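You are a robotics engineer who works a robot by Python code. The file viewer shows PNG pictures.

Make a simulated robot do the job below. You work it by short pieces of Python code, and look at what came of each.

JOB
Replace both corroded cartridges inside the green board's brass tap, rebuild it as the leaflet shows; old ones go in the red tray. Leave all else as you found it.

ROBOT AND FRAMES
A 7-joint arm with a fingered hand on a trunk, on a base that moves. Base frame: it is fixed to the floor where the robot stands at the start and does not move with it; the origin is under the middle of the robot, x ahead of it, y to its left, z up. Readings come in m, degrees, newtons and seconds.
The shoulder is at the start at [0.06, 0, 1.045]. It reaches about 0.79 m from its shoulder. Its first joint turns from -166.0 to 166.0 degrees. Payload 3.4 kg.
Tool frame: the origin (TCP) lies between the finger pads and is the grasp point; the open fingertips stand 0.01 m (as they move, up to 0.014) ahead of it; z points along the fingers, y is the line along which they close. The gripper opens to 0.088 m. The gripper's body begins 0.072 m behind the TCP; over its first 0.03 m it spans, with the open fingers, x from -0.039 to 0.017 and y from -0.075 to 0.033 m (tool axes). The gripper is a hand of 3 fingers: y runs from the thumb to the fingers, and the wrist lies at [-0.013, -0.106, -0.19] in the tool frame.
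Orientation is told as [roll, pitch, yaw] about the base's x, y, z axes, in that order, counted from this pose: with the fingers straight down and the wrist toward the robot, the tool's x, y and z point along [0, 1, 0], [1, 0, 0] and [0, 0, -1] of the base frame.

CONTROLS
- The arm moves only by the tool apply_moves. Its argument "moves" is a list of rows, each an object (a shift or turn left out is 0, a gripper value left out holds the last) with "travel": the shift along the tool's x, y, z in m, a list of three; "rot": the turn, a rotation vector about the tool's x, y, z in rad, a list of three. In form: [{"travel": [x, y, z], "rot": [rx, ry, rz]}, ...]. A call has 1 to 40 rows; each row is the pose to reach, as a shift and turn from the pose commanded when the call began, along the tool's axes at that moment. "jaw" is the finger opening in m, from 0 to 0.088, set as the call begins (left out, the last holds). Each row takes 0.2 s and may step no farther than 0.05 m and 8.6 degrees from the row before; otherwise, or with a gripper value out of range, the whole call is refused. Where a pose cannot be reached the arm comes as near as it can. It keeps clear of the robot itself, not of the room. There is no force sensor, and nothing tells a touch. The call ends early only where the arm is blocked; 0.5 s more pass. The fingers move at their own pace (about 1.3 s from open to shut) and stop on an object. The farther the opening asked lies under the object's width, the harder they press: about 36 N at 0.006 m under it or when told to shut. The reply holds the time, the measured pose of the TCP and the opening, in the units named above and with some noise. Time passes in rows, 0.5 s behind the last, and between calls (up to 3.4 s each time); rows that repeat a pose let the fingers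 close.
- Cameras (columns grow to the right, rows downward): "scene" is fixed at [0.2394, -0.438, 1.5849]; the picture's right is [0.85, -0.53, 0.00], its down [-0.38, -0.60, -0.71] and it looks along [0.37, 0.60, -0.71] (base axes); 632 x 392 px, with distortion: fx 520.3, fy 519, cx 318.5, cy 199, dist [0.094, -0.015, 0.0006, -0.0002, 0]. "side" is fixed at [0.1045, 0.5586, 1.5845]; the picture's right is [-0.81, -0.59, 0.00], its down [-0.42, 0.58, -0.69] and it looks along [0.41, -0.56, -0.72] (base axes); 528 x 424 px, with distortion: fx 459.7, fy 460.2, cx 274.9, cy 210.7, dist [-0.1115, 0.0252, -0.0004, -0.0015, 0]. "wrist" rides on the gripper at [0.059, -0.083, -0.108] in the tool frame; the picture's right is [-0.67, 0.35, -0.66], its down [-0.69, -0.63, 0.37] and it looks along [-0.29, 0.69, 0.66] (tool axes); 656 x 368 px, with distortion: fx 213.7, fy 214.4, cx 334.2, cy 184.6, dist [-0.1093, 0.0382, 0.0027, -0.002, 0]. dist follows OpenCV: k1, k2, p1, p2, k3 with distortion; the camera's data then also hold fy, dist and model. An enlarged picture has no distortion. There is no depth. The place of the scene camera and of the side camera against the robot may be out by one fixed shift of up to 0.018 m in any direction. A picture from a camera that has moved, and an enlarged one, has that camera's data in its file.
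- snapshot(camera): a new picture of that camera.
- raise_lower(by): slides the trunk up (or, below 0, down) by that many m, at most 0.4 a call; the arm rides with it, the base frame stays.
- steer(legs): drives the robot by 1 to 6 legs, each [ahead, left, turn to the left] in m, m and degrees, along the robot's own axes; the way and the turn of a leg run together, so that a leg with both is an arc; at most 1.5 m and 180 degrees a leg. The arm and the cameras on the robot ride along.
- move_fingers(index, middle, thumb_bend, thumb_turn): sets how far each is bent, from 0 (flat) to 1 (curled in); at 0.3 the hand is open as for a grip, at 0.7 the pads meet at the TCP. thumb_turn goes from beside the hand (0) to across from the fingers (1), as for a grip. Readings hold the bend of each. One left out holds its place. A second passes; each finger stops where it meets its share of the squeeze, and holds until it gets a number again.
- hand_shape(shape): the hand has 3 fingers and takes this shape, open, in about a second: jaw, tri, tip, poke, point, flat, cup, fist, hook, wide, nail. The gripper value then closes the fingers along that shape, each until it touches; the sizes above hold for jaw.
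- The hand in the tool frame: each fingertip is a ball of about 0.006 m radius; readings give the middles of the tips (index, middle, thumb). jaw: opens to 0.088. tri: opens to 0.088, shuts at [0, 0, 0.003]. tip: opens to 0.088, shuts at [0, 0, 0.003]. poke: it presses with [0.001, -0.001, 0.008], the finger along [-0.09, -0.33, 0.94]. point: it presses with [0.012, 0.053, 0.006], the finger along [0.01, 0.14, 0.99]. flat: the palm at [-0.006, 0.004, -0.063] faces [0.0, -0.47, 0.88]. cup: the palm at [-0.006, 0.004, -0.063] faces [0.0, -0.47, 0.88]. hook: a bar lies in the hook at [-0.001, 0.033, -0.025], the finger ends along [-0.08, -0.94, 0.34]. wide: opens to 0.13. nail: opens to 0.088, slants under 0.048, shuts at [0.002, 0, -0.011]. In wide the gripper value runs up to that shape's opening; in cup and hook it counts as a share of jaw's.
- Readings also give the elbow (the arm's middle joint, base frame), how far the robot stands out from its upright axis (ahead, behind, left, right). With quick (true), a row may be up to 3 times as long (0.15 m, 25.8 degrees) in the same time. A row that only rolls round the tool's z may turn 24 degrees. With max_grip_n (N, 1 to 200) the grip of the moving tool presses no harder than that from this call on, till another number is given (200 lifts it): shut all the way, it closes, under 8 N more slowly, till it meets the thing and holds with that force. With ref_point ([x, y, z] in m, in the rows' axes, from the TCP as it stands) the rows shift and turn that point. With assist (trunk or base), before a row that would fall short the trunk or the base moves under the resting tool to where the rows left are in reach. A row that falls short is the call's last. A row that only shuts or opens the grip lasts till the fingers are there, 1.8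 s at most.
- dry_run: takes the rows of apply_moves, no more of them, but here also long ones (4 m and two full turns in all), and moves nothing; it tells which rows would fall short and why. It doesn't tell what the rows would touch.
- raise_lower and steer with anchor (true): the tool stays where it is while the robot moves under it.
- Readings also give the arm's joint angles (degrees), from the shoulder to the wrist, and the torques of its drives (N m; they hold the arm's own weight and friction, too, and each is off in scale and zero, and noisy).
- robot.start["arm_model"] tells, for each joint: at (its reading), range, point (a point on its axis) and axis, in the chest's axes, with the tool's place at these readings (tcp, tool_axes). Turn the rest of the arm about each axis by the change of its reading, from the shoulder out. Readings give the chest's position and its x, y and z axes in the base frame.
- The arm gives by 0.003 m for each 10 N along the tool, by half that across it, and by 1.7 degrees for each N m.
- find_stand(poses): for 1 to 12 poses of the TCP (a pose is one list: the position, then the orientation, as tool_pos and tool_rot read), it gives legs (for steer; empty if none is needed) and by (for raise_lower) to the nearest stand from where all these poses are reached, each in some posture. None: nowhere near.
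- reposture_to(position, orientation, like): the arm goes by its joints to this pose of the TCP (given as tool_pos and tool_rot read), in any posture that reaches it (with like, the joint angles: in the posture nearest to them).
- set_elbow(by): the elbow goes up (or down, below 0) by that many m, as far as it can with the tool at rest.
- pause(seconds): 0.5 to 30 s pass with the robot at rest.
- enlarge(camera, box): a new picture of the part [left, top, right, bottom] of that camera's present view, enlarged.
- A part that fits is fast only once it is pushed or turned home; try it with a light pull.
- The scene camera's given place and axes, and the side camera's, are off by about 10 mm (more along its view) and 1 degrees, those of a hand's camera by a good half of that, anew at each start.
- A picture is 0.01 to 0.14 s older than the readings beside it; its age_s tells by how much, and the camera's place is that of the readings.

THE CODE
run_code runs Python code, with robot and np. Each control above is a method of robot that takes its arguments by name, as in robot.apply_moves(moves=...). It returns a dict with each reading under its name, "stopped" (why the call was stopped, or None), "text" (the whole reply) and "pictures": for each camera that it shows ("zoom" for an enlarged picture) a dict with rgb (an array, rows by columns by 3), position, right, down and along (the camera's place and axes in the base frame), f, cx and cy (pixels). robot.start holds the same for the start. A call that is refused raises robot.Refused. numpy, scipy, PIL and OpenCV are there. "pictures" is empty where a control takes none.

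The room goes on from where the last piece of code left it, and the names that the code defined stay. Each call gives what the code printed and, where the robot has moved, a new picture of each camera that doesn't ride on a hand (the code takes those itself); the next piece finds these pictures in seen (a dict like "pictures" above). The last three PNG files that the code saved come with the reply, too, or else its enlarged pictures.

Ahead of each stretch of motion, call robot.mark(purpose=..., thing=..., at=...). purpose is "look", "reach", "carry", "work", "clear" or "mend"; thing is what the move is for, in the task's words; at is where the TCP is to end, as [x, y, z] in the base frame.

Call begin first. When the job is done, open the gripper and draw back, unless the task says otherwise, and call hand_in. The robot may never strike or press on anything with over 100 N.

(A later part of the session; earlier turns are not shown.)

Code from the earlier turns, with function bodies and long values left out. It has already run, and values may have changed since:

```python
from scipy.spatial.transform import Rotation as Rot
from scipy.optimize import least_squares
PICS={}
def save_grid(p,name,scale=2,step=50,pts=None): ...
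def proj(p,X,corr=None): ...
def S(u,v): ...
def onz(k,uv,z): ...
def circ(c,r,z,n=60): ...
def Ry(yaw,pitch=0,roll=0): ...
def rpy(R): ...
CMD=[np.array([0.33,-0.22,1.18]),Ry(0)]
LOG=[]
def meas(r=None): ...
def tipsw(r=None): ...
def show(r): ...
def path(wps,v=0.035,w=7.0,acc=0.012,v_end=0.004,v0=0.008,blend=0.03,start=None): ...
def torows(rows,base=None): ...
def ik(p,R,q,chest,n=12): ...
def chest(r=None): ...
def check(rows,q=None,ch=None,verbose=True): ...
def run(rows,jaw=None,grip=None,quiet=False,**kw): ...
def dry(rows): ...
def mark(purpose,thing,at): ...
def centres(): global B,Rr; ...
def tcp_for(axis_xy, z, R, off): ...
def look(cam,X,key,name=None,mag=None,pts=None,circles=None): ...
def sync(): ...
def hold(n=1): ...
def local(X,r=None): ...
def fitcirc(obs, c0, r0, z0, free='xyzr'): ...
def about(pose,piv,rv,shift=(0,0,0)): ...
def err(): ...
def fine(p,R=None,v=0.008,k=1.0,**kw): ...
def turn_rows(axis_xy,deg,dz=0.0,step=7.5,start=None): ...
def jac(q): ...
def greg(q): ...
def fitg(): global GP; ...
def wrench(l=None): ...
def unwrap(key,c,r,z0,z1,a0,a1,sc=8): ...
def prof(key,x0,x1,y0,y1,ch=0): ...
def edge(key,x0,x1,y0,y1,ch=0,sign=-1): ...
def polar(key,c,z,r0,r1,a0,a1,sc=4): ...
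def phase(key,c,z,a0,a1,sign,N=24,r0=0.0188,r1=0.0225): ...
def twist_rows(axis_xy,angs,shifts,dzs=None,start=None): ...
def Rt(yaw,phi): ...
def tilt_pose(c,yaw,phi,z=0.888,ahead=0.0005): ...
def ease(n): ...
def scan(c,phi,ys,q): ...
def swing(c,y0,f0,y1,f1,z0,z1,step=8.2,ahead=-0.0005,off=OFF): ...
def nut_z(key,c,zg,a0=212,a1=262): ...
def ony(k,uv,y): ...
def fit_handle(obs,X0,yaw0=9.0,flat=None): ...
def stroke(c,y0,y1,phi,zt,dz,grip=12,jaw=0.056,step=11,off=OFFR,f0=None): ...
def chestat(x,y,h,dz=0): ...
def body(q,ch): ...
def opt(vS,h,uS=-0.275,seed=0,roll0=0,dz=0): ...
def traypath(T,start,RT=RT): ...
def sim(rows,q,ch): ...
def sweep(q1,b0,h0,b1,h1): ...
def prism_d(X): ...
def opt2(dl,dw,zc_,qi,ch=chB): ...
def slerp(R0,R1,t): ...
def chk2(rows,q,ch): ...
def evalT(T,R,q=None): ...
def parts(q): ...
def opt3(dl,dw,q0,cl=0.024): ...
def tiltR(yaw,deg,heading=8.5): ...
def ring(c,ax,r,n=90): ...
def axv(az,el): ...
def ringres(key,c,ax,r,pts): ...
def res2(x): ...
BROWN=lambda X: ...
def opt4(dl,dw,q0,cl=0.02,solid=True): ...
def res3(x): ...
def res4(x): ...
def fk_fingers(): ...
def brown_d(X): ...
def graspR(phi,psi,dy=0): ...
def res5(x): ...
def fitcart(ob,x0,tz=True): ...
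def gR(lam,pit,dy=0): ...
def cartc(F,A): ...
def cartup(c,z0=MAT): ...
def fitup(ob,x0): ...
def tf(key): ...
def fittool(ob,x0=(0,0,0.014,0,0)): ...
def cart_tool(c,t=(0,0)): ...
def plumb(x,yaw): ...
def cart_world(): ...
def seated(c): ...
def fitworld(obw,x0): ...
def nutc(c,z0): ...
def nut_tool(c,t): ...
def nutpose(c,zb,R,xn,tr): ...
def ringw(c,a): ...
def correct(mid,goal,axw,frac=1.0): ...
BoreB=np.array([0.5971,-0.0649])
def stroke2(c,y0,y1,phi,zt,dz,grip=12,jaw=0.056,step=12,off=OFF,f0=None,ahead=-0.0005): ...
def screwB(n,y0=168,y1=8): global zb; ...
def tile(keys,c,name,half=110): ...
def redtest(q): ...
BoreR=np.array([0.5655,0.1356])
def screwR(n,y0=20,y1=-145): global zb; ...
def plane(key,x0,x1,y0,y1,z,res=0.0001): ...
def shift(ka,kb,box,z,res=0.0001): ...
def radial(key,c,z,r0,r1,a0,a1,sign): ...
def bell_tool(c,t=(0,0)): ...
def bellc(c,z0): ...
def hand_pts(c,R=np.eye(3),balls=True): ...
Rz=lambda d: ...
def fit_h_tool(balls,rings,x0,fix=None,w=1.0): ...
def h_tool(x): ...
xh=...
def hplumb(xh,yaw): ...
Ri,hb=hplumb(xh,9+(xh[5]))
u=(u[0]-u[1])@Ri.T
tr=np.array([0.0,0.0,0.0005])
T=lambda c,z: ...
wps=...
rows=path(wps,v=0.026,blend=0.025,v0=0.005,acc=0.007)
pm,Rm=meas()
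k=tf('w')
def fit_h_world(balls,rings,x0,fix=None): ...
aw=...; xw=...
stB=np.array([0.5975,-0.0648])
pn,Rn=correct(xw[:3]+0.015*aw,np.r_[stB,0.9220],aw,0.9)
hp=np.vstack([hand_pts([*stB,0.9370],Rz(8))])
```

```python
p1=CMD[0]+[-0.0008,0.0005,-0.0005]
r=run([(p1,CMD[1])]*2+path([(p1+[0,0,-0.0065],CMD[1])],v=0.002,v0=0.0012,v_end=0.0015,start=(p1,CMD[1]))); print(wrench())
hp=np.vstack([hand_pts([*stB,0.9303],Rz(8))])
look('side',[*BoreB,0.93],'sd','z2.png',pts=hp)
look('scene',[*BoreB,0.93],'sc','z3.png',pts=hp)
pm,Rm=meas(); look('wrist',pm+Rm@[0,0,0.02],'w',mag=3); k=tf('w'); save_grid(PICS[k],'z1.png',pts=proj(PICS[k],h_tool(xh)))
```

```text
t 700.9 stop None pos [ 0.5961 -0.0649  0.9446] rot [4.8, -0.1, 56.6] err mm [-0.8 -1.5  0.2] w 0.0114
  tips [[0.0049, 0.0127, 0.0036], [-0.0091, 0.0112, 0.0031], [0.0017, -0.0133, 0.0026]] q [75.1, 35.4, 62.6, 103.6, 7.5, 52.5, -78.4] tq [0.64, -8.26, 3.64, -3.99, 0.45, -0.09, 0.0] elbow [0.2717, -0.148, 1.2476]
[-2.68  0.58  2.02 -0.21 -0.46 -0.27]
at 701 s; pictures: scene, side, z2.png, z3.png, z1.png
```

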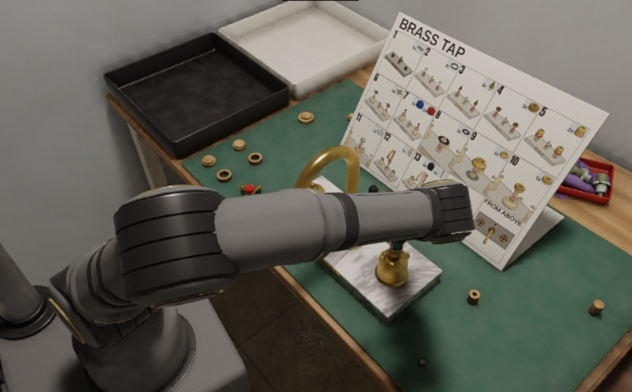

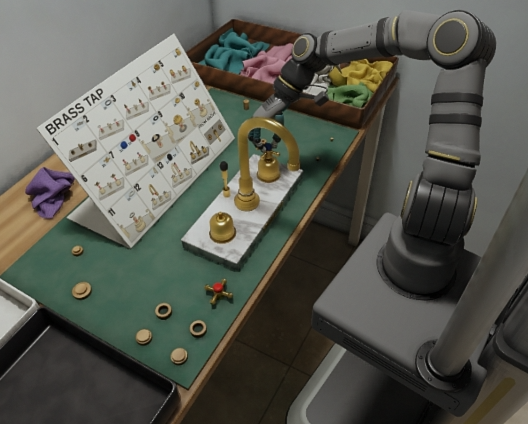

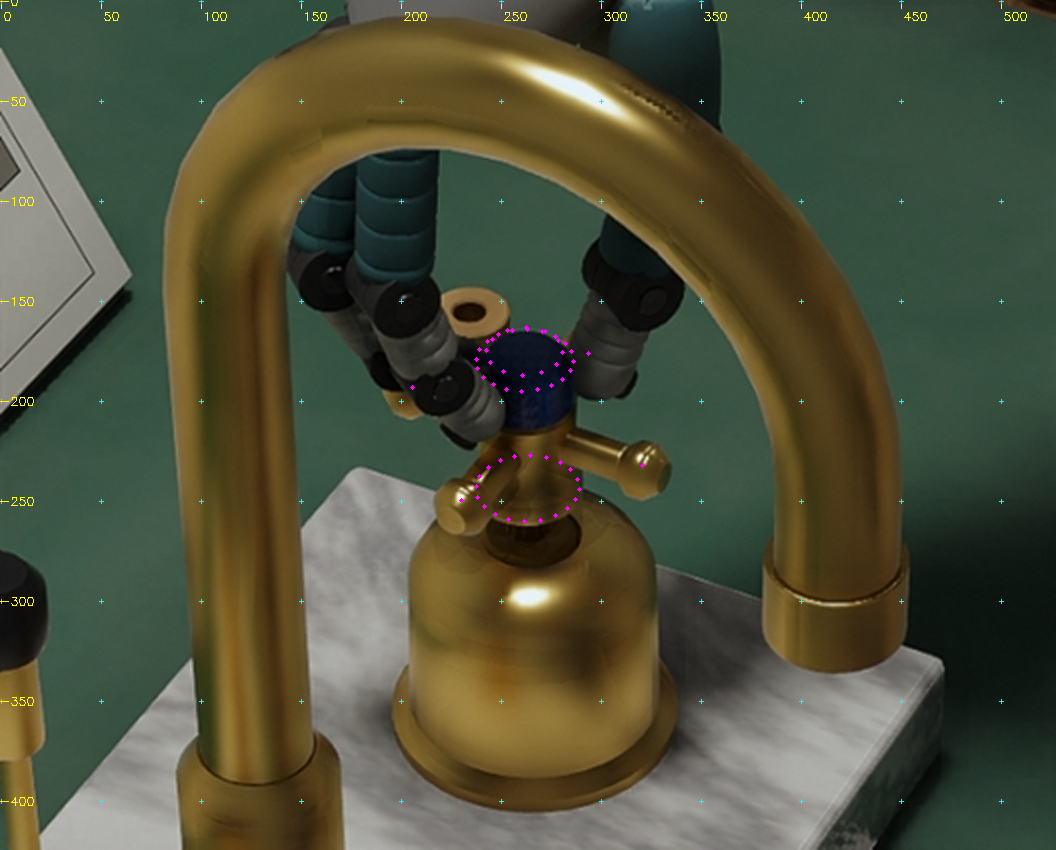

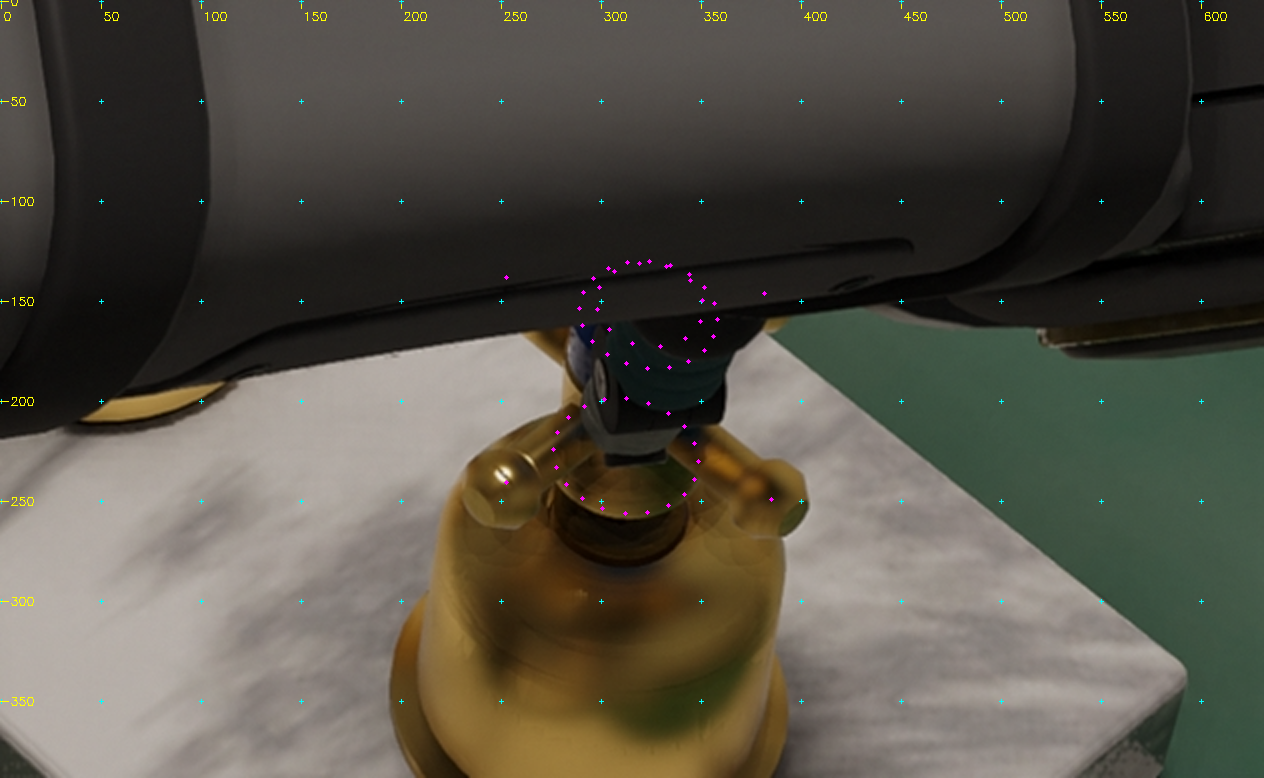

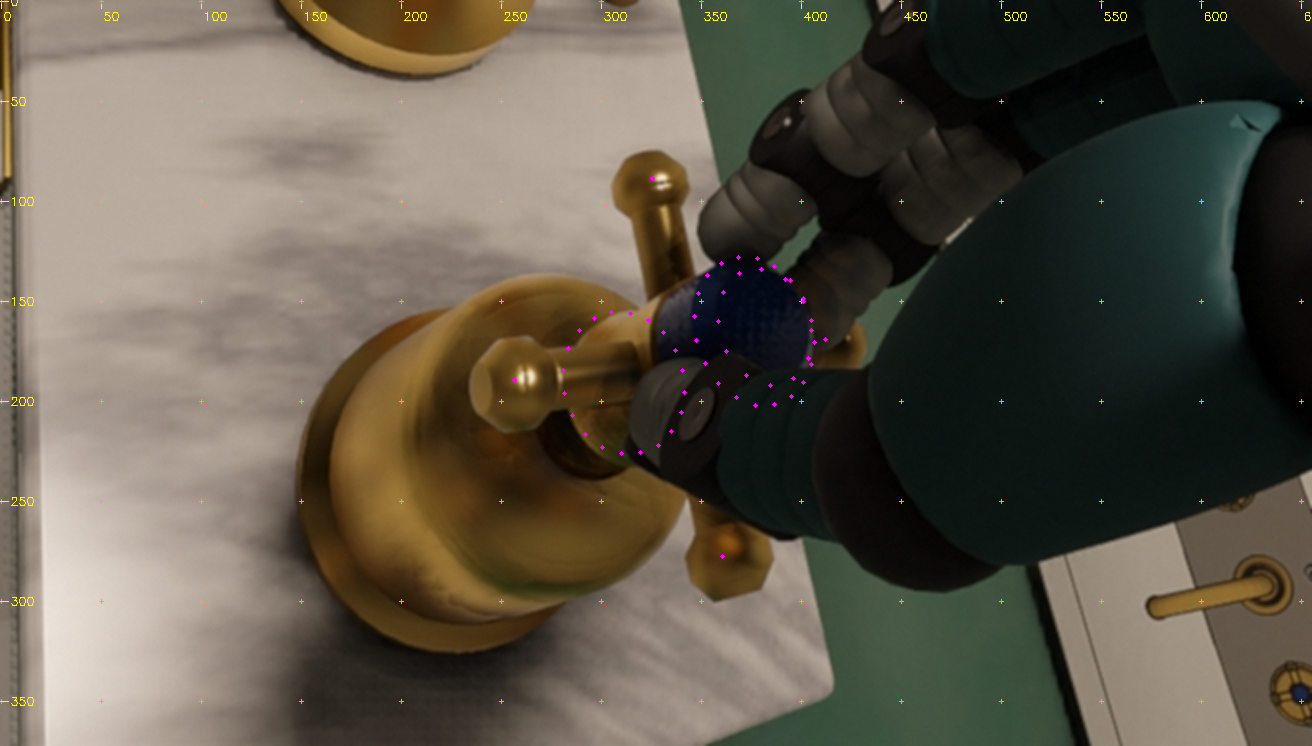

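```python
p=CMD[0]+[0.0002,0,-0.0115]
mark('work','blue cross handle',p)
r=run(path([(p,CMD[1])],v=0.003,v0=0.002,v_end=0.0015)); print(wrench())
hp=np.vstack([hand_pts([*stB,0.9193],Rz(8))])
look('side',[*BoreB,0.92],'sd','z2.png',pts=hp)
look('scene',[*BoreB,0.92],'sc','z3.png',pts=hp)
pm,Rm=meas(); look('wrist',pm+Rm@[0,0,0.02],'w',mag=3); k=tf('w'); save_grid(PICS[k],'z1.png',pts=proj(PICS[k],h_tool(xh)))
```

```text
t 702.1 stop None pos [ 0.5947 -0.0624  0.9346] rot [4.8, -0.1, 56.6] err mm [-2.4  1.   1.7] w 0.0118
  tips [[0.0049, 0.0127, 0.0036], [-0.0091, 0.0112, 0.0031], [0.0011, -0.0145, 0.0032]] q [74.3, 36.6, 61.6, 104.3, 6.9, 50.9, -78.8] tq [-0.09, -6.85, 3.07, -2.93, 0.26, 0.06, 0.02] elbow [0.2734, -0.1541, 1.2434]
[ 0.1   0.85 -2.65  0.06  0.1   0.06]
at 702 s; pictures: scene, side, z2.png, z3.png, z1.png
```

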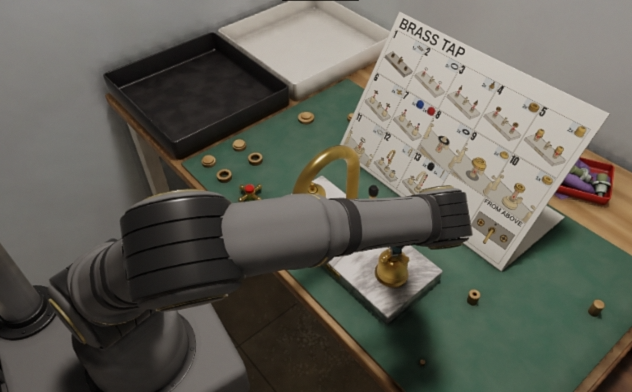

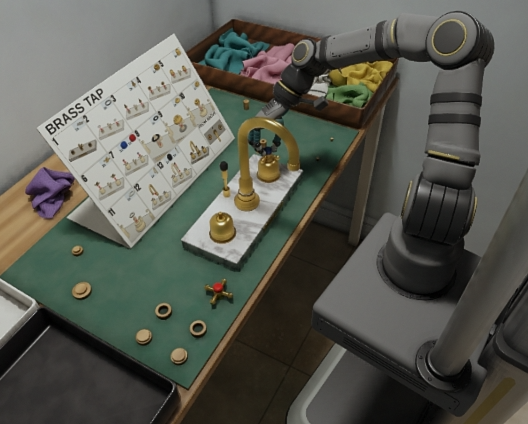

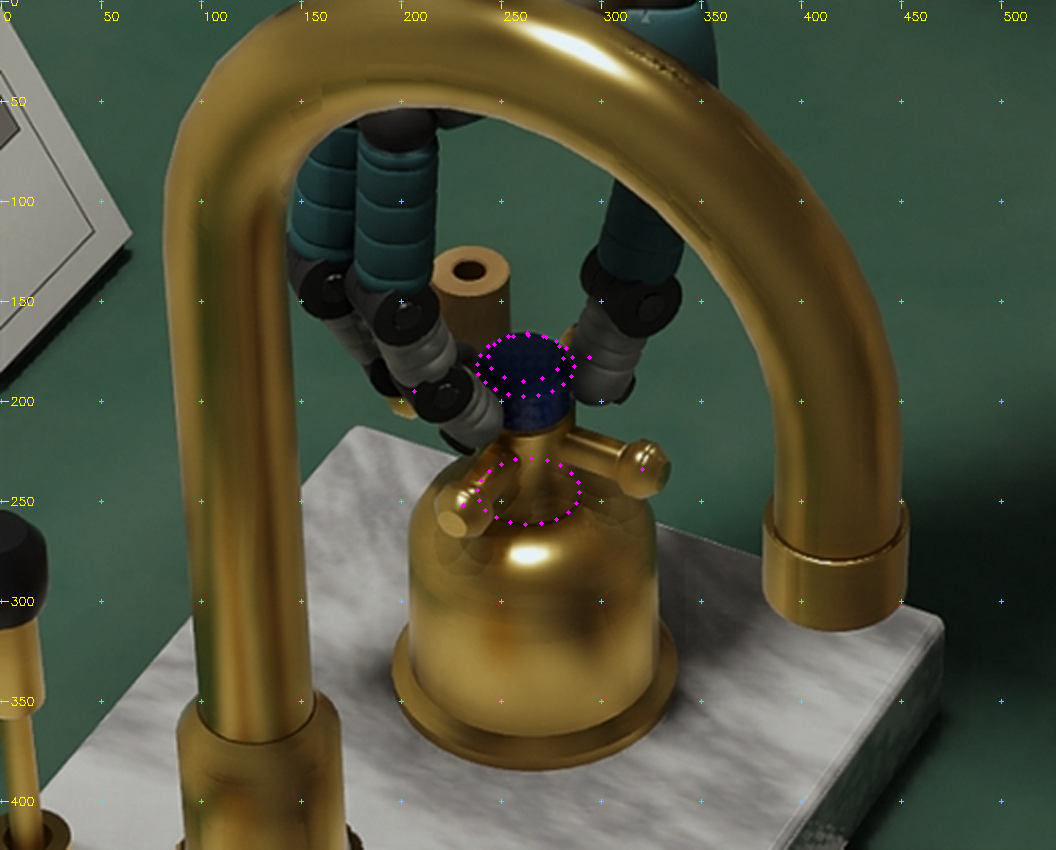

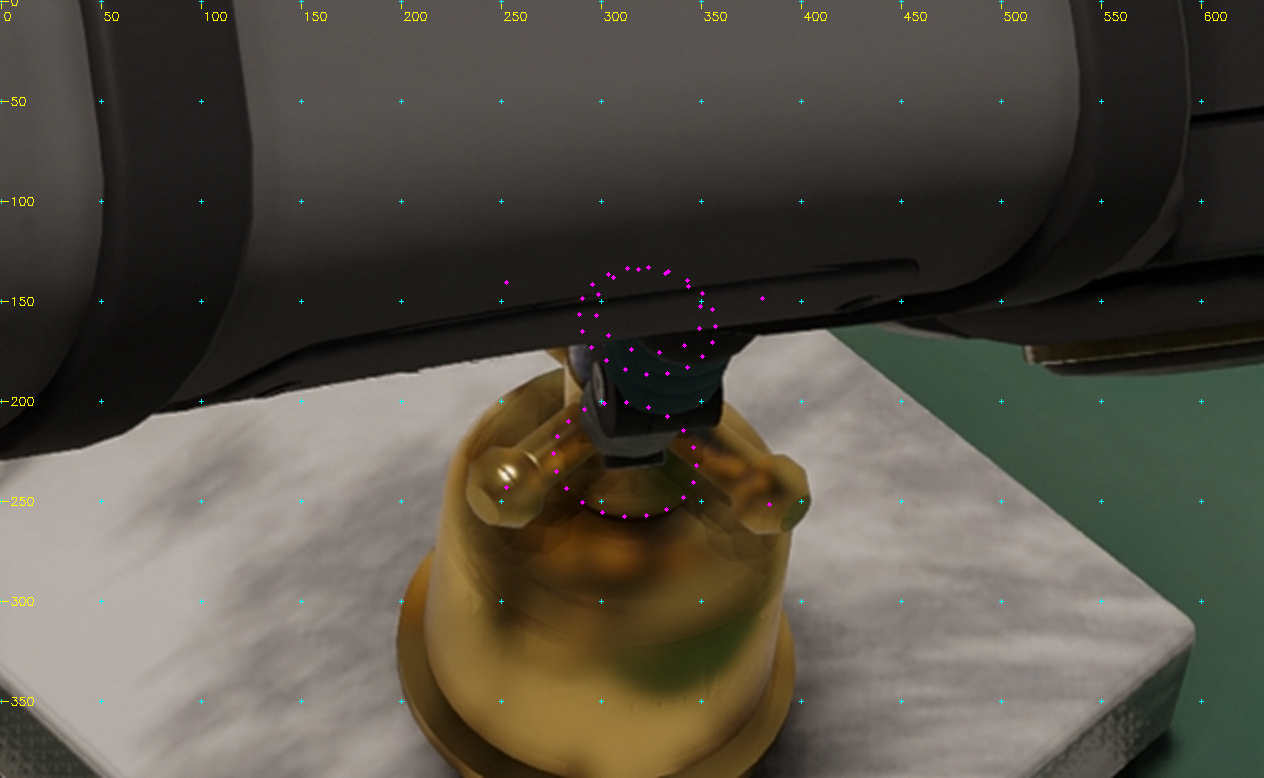

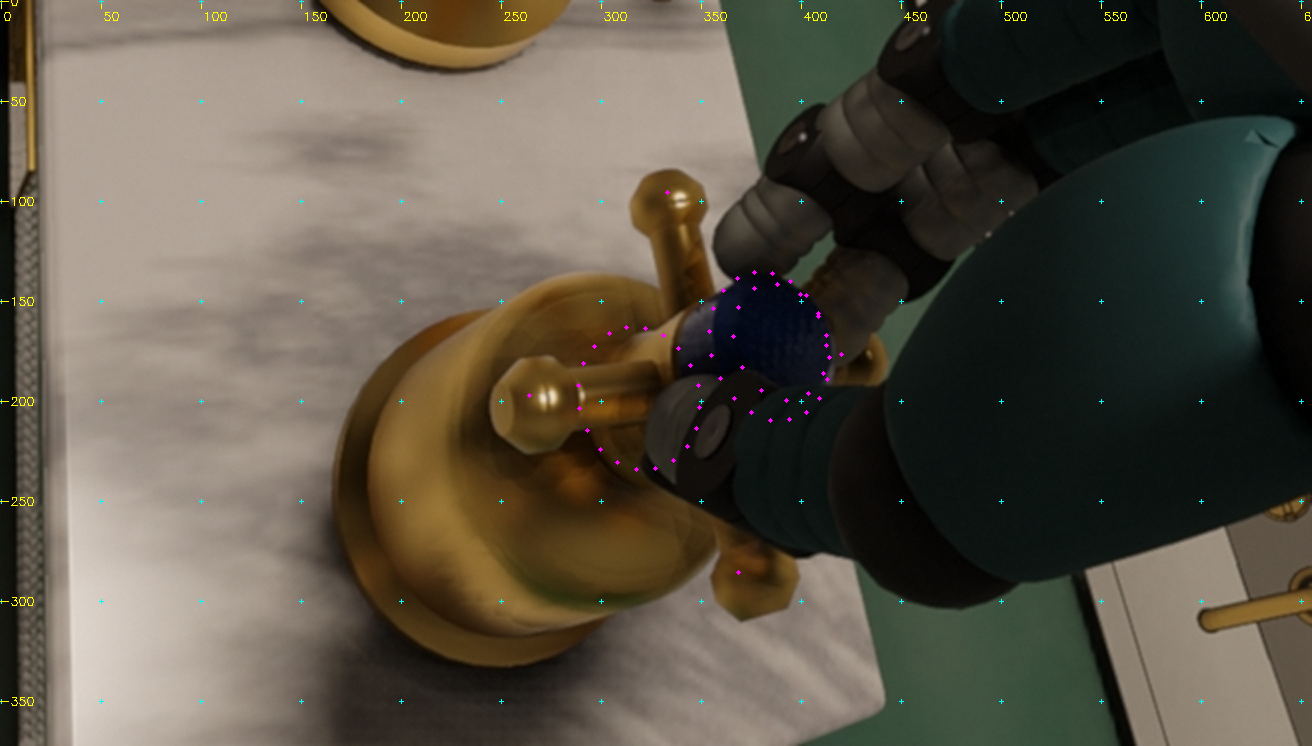

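```python
z_set=CMD[0][2]
r=run(path([(CMD[0]+[0,0,-0.006],CMD[1])],v=0.002,v0=0.002,v_end=0.0012)); print(wrench())
hp=np.vstack([hand_pts([*stB,0.9193],Rz(8))])
look('side',[*BoreB,0.92],'sd','z2.png',pts=hp)
look('scene',[*BoreB,0.92],'sc','z3.png',pts=hp)
pm,Rm=meas(); look('wrist',pm+Rm@[0,0,0.02],'w',mag=3); k=tf('w'); save_grid(PICS[k],'z1.png',pts=proj(PICS[k],h_tool(xh)))
```

```text
t 703.4 stop None pos [ 0.5963 -0.0636  0.9316] rot [4.3, -0.5, 56.7] err mm [-0.8 -0.2  4.7] w 0.0129
  tips [[0.0049, 0.0127, 0.0036], [-0.0091, 0.01, 0.0036], [-0.0001, -0.0141, 0.0029]] q [74.3, 37.0, 61.5, 104.5, 6.9, 50.2, -79.2] tq [0.97, -5.64, 0.02, -0.23, -0.97, 0.26, 0.0] elbow [0.2742, -0.156, 1.2445]
[ -3.37  -0.57 -12.21  -0.05  -0.09  -0.17]
at 703 s; pictures: scene, side, z2.png, z3.png, z1.png
```

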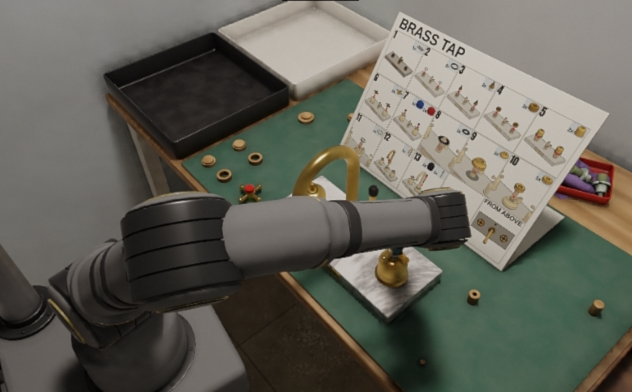

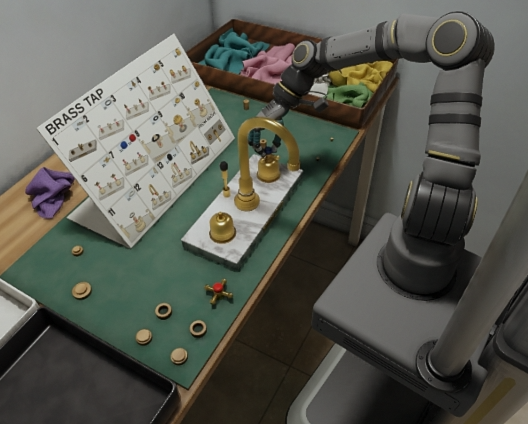

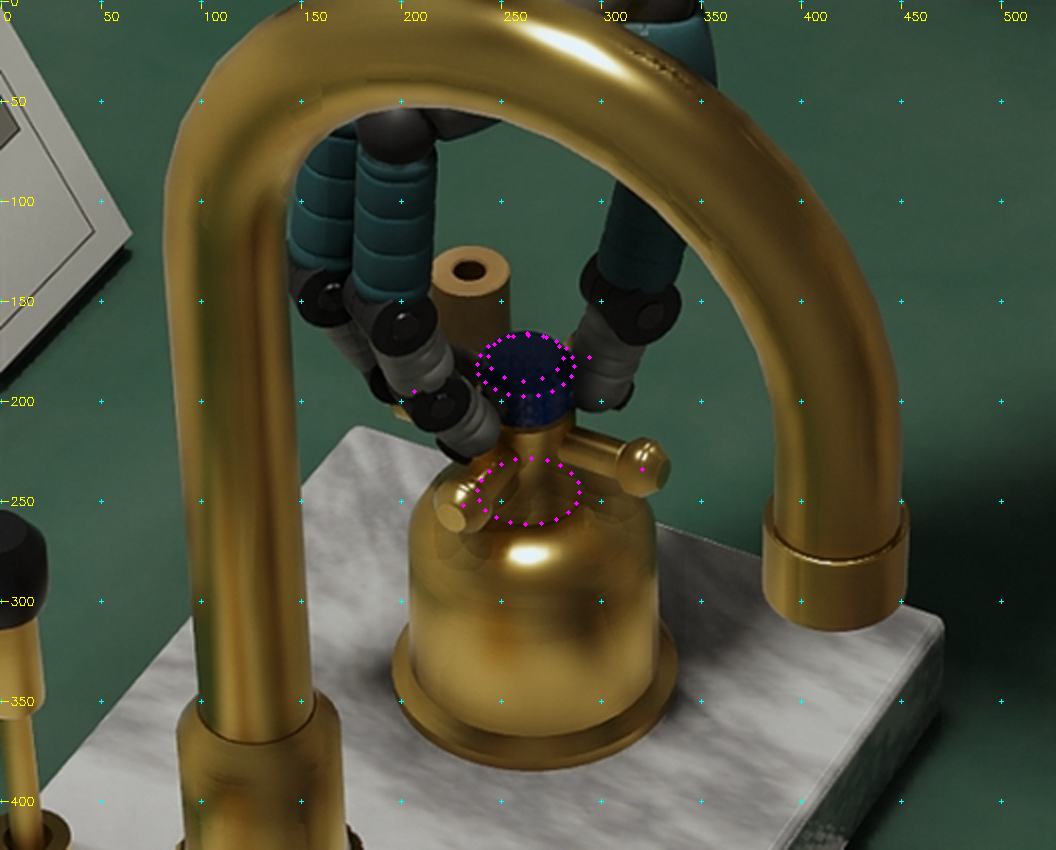

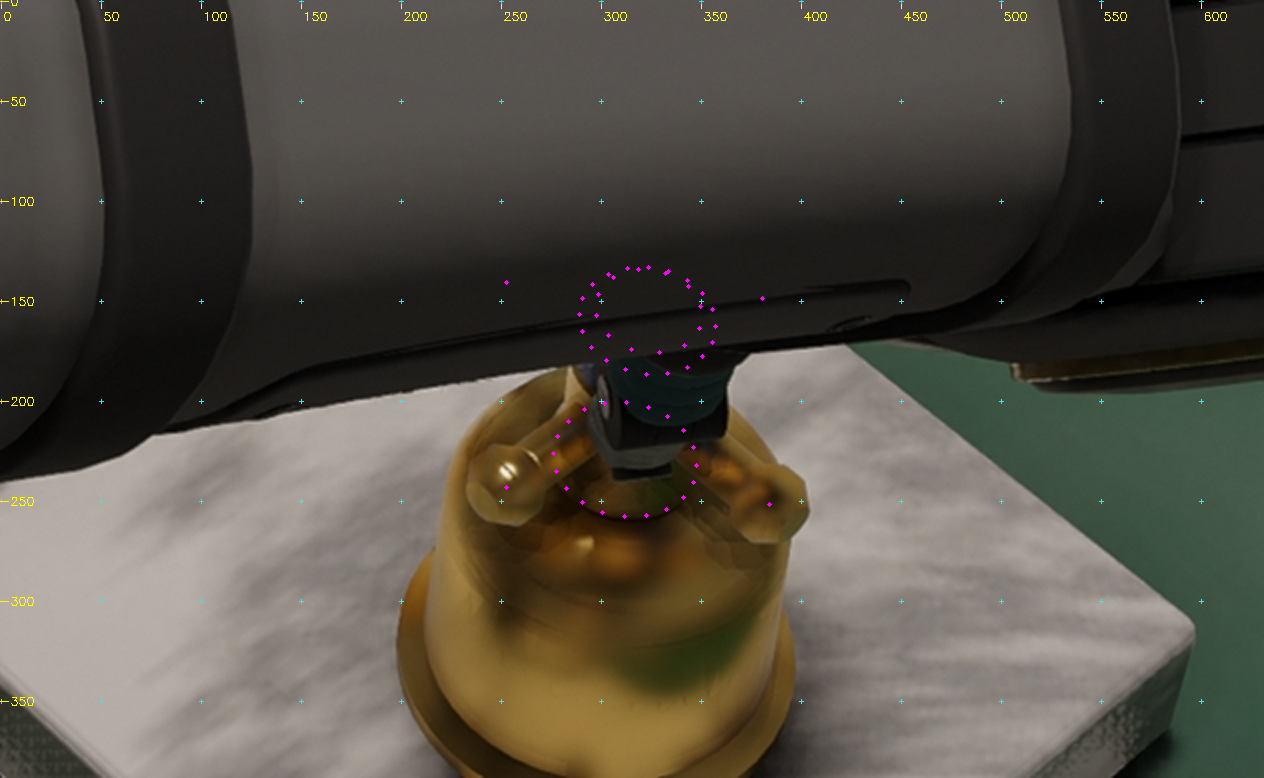

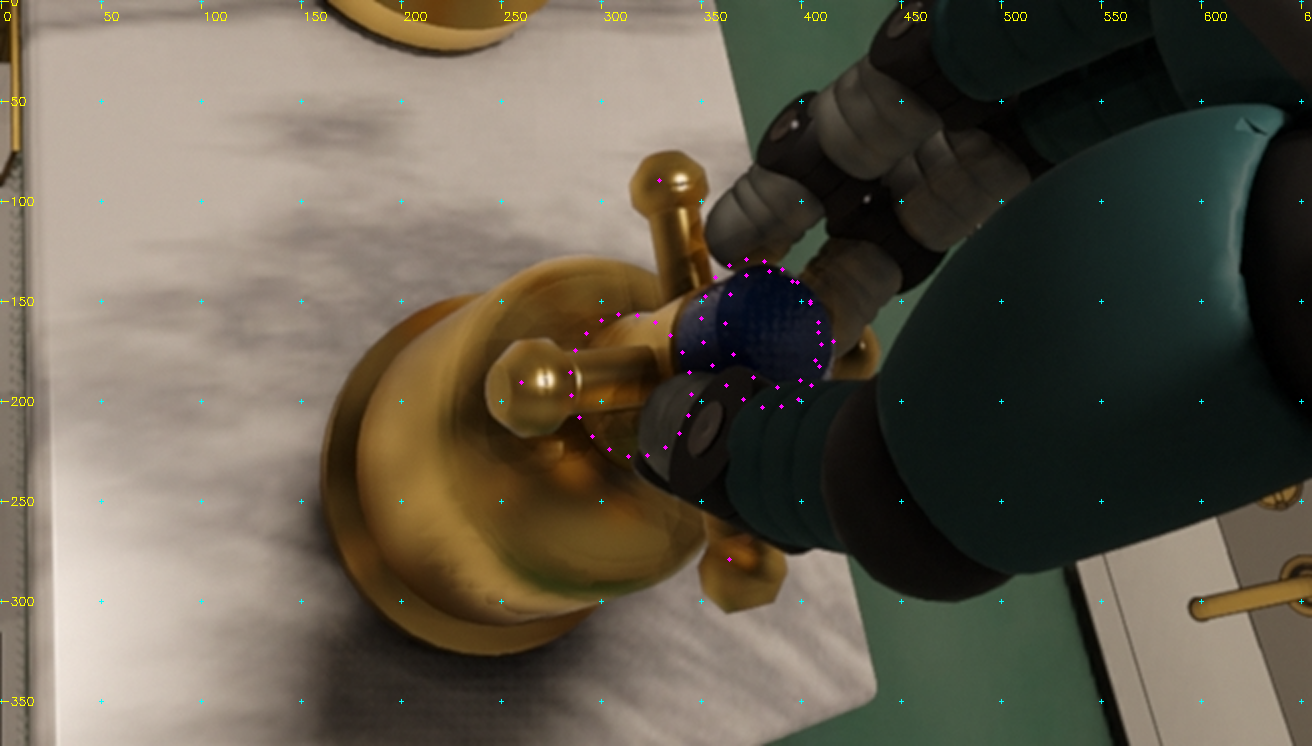

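```python
r=run(path([(np.r_[CMD[0][:2],z_set+0.0035],CMD[1])],v=0.002,v0=0.002,v_end=0.001)); print(wrench())
look('side',[*BoreB,0.92],'sd','z2.png',pts=hp)
look('scene',[*BoreB,0.92],'sc','z3.png',pts=hp)
pm,Rm=meas(); look('wrist',pm+Rm@[0,0,0.02],'w',mag=3); k=tf('w'); save_grid(PICS[k],'z1.png',pts=proj(PICS[k],h_tool(xh)))
```

```text
t 705.0 stop None pos [ 0.5946 -0.0616  0.9363] rot [4.7, -0.4, 56.6] err mm [-2.5  1.8 -0.1] w 0.0116
  tips [[0.0049, 0.0127, 0.0036], [-0.0096, 0.0119, 0.0034], [-0.0006, -0.0127, 0.0029]] q [74.7, 36.5, 61.9, 104.2, 7.3, 51.2, -79.0] tq [0.07, -7.98, 3.46, -4.18, 0.42, 0.05, 0.08] elbow [0.2728, -0.1507, 1.2465]
[ 0.61 -0.13  1.44 -0.05  0.3   0.1 ]
at 705 s; pictures: scene, side, z2.png, z3.png, z1.png
```

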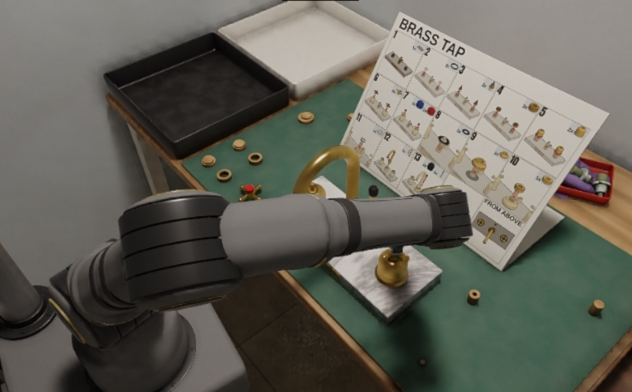

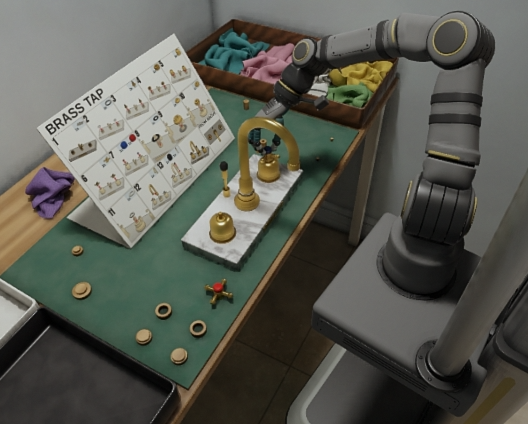

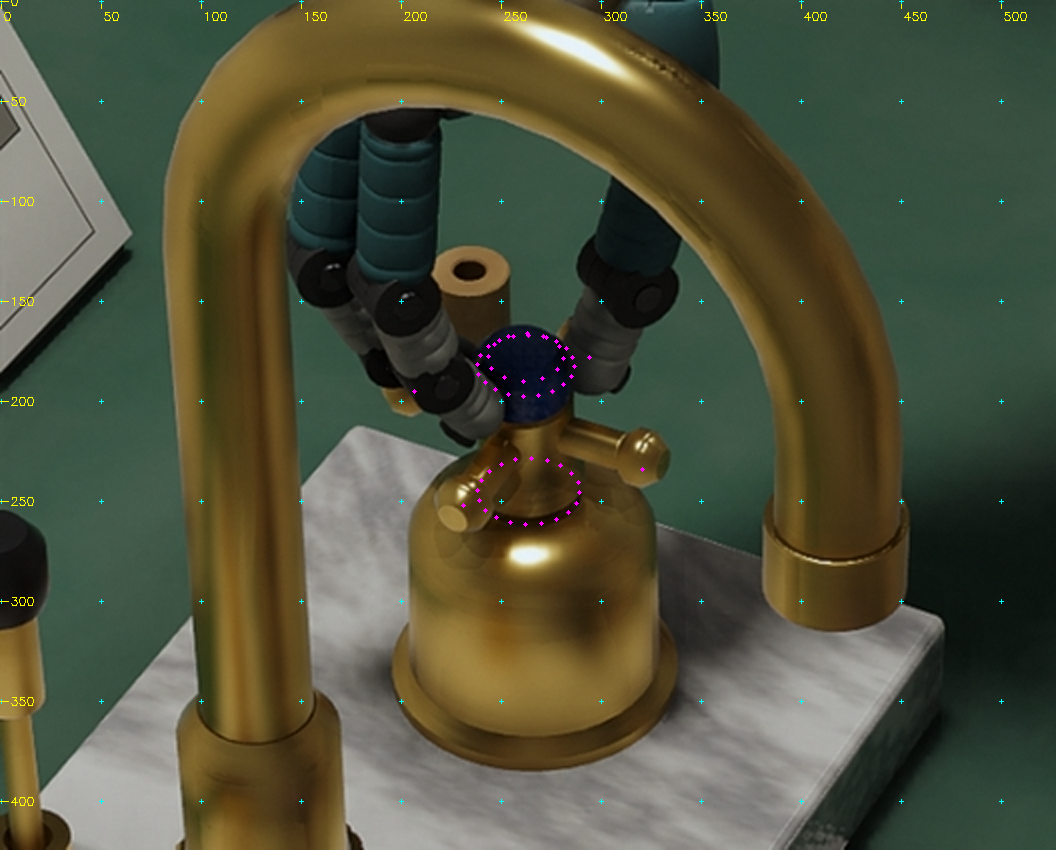

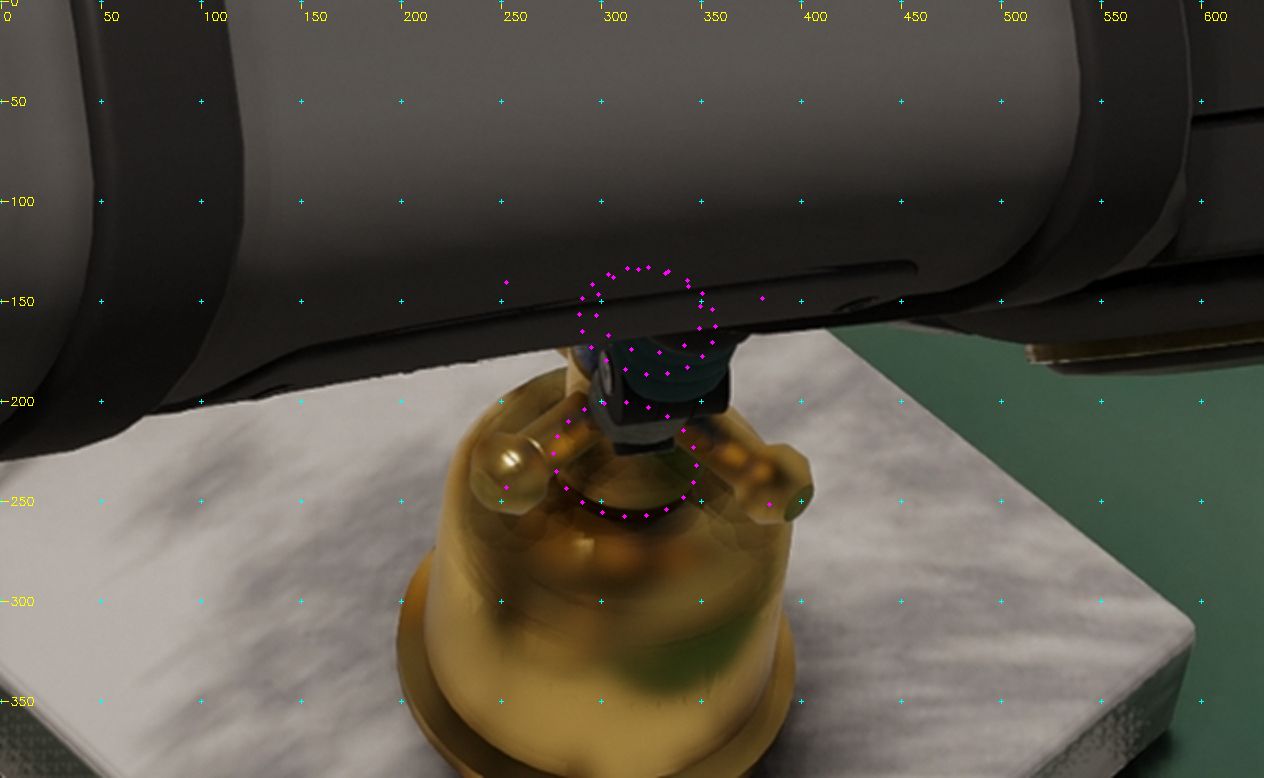

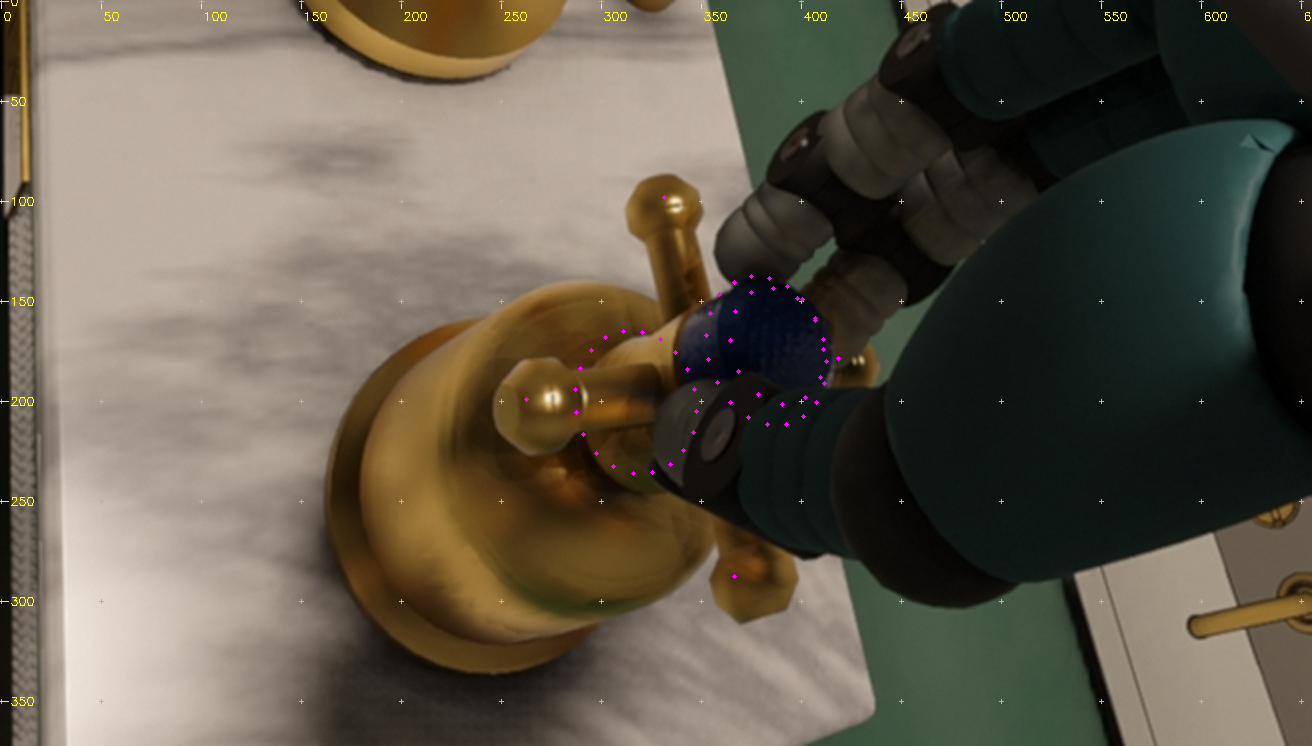

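```python
for l in LOG:
    if 4<l['time_s']<13 or 182<l['time_s']<191: print(l['time_s'],l['tool_pos'],l['tool_rot'],l['grip_width'],wrench(l))
save_grid(PICS['sc_blue0'],'z1.png'); save_grid(PICS['si_blue0'],'z2.png'); save_grid(PICS['si_red0'],'z3.png')
```

```text
4.4 [0.5959, -0.0614, 0.9556] [0.0, 0.1, 53.3] 0.0448 [-0.61  0.05  0.73 -0.07 -0.03 -0.05]
5.7 [0.5932, -0.0637, 0.9191] [-0.1, 0.1, 53.3] 0.0448 [-0.31 -0.65 -0.28  0.16 -0.12  0.01]
7.7 [0.5932, -0.0632, 0.9174] [0.0, -0.1, 54.0] 0.0142 [ 4.14 -0.02  6.1   0.31  0.25  0.25]
8.9 [0.5925, -0.0642, 0.9263] [0.0, -0.2, 53.8] 0.0122 [ 1.72  0.46  3.81 -0.11  0.2   0.05]
12.5 [0.6452, -0.2657, 0.8596] [0.0, -0.2, 53.8] 0.0123 [ 0.63 -0.58  0.86  0.11  0.1   0.11]
182.4 [0.5658, 0.1348, 0.9502] [0.2, -0.2, -35.3] 0.0464 [ 1.34  2.25 -1.36 -0.62  0.5  -0.58]
183.8 [0.5663, 0.1385, 0.9184] [0.2, -0.2, -35.3] 0.0464 [ 1.26  2.85 -3.03 -0.87  0.25 -0.64]
185.9 [0.5656, 0.1366, 0.9174] [0.2, -0.1, -35.3] 0.0146 [ 2.41  0.71  5.09  0.12  0.11 -0.01]
187.2 [0.5656, 0.1385, 0.9298] [0.1, -0.2, -35.3] 0.0138 [ 0.76  0.07 -0.46 -0.23  0.31 -0.32]
190.9 [0.4842, 0.2457, 0.8568] [0.1, -0.2, -35.3] 0.0135 [-1.82 -2.25  2.08  0.27  0.18  0.03]
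at 705 s; pictures: z1.png, z2.png, z3.png
```

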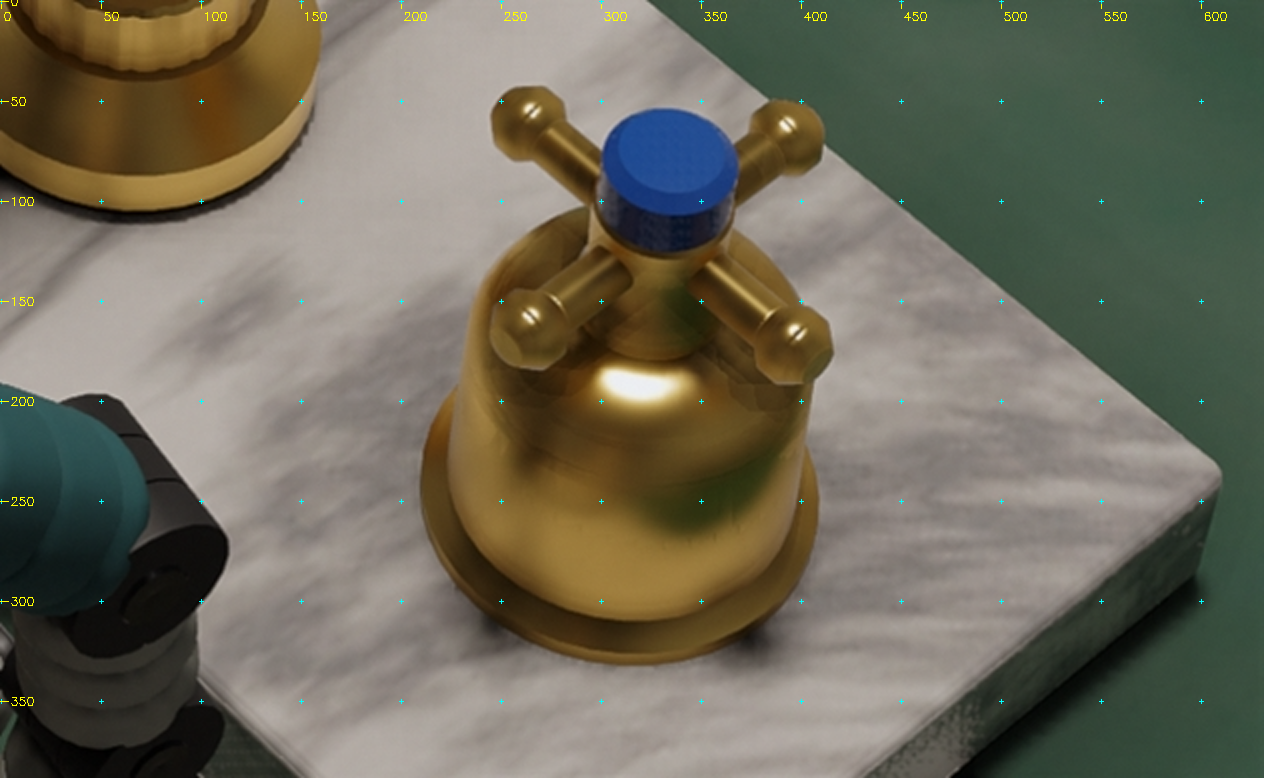

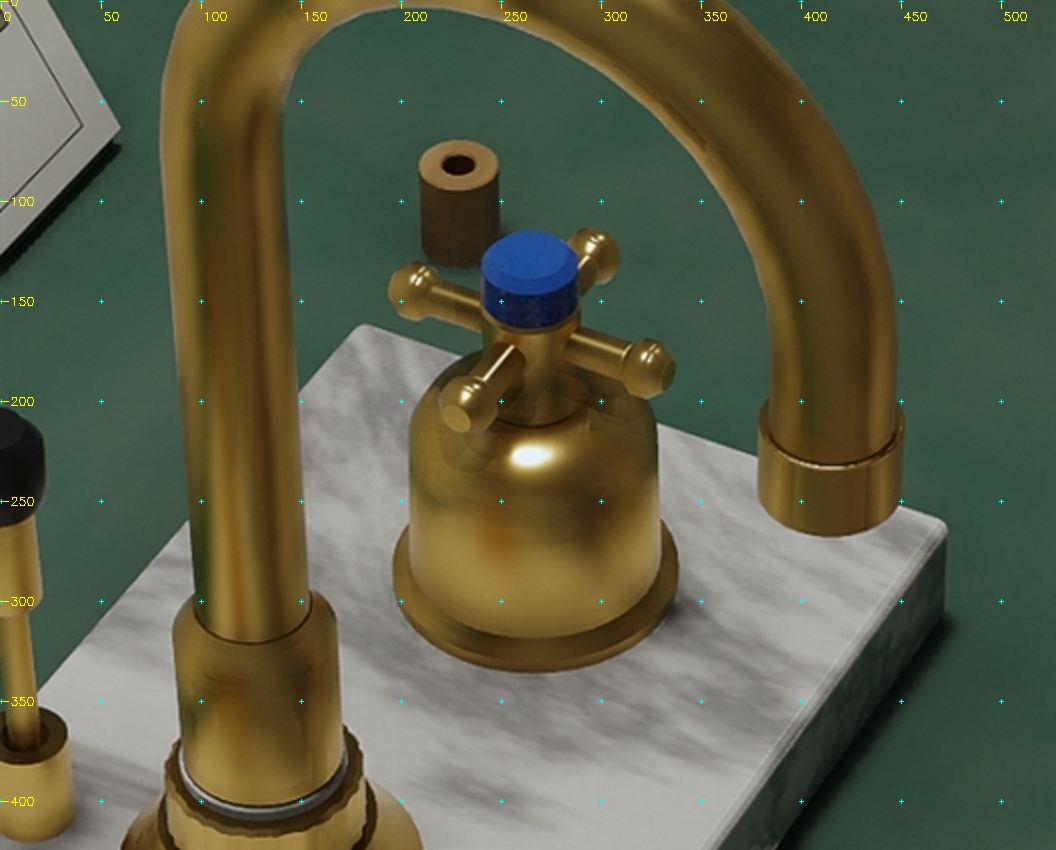

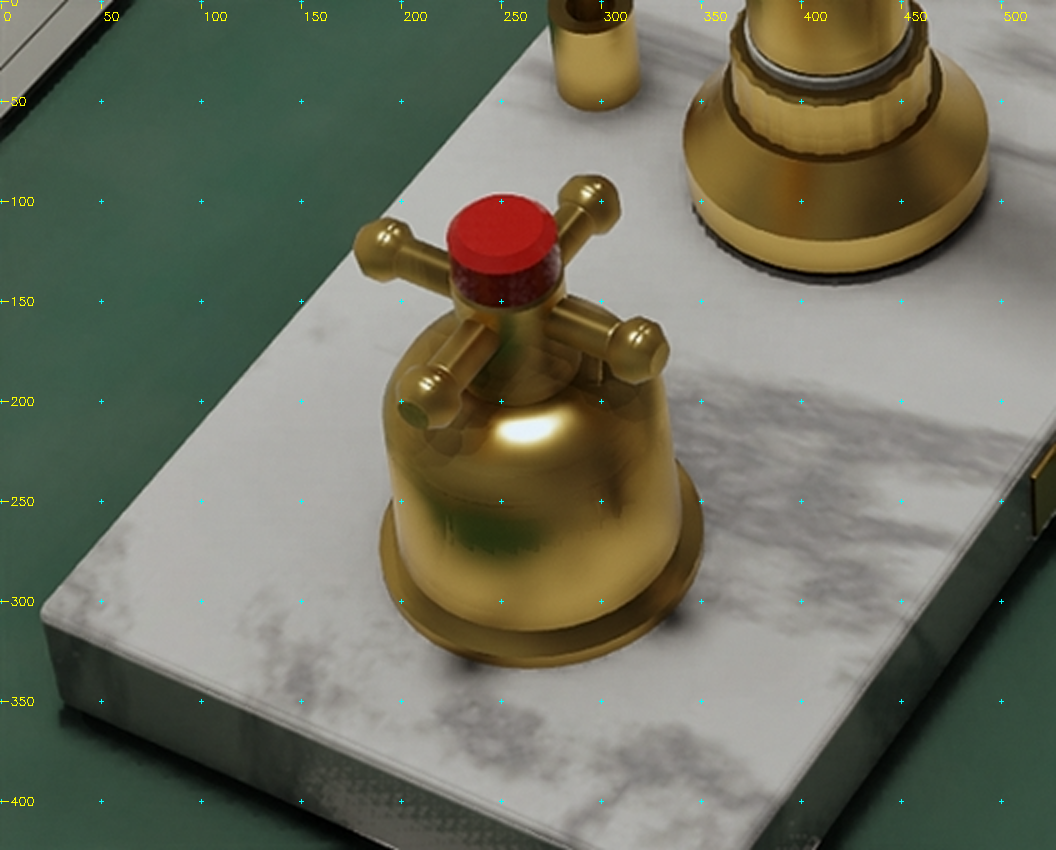

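```python
tile(['si_blue0','si2','si3','si4','si5','si6'],[0.594,-0.064,0.92],'z1.png',half=90)
tile(['sc_red0','sc37','sc38','sc39','sc40','sc_red0'],[*BoreR,0.92],'z2.png',half=90)
tile(['si_red0','si38','si39'],[*BoreR,0.92],'z3.png',half=90)
```

```text
at 705 s; pictures: z1.png, z2.png, z3.png
```

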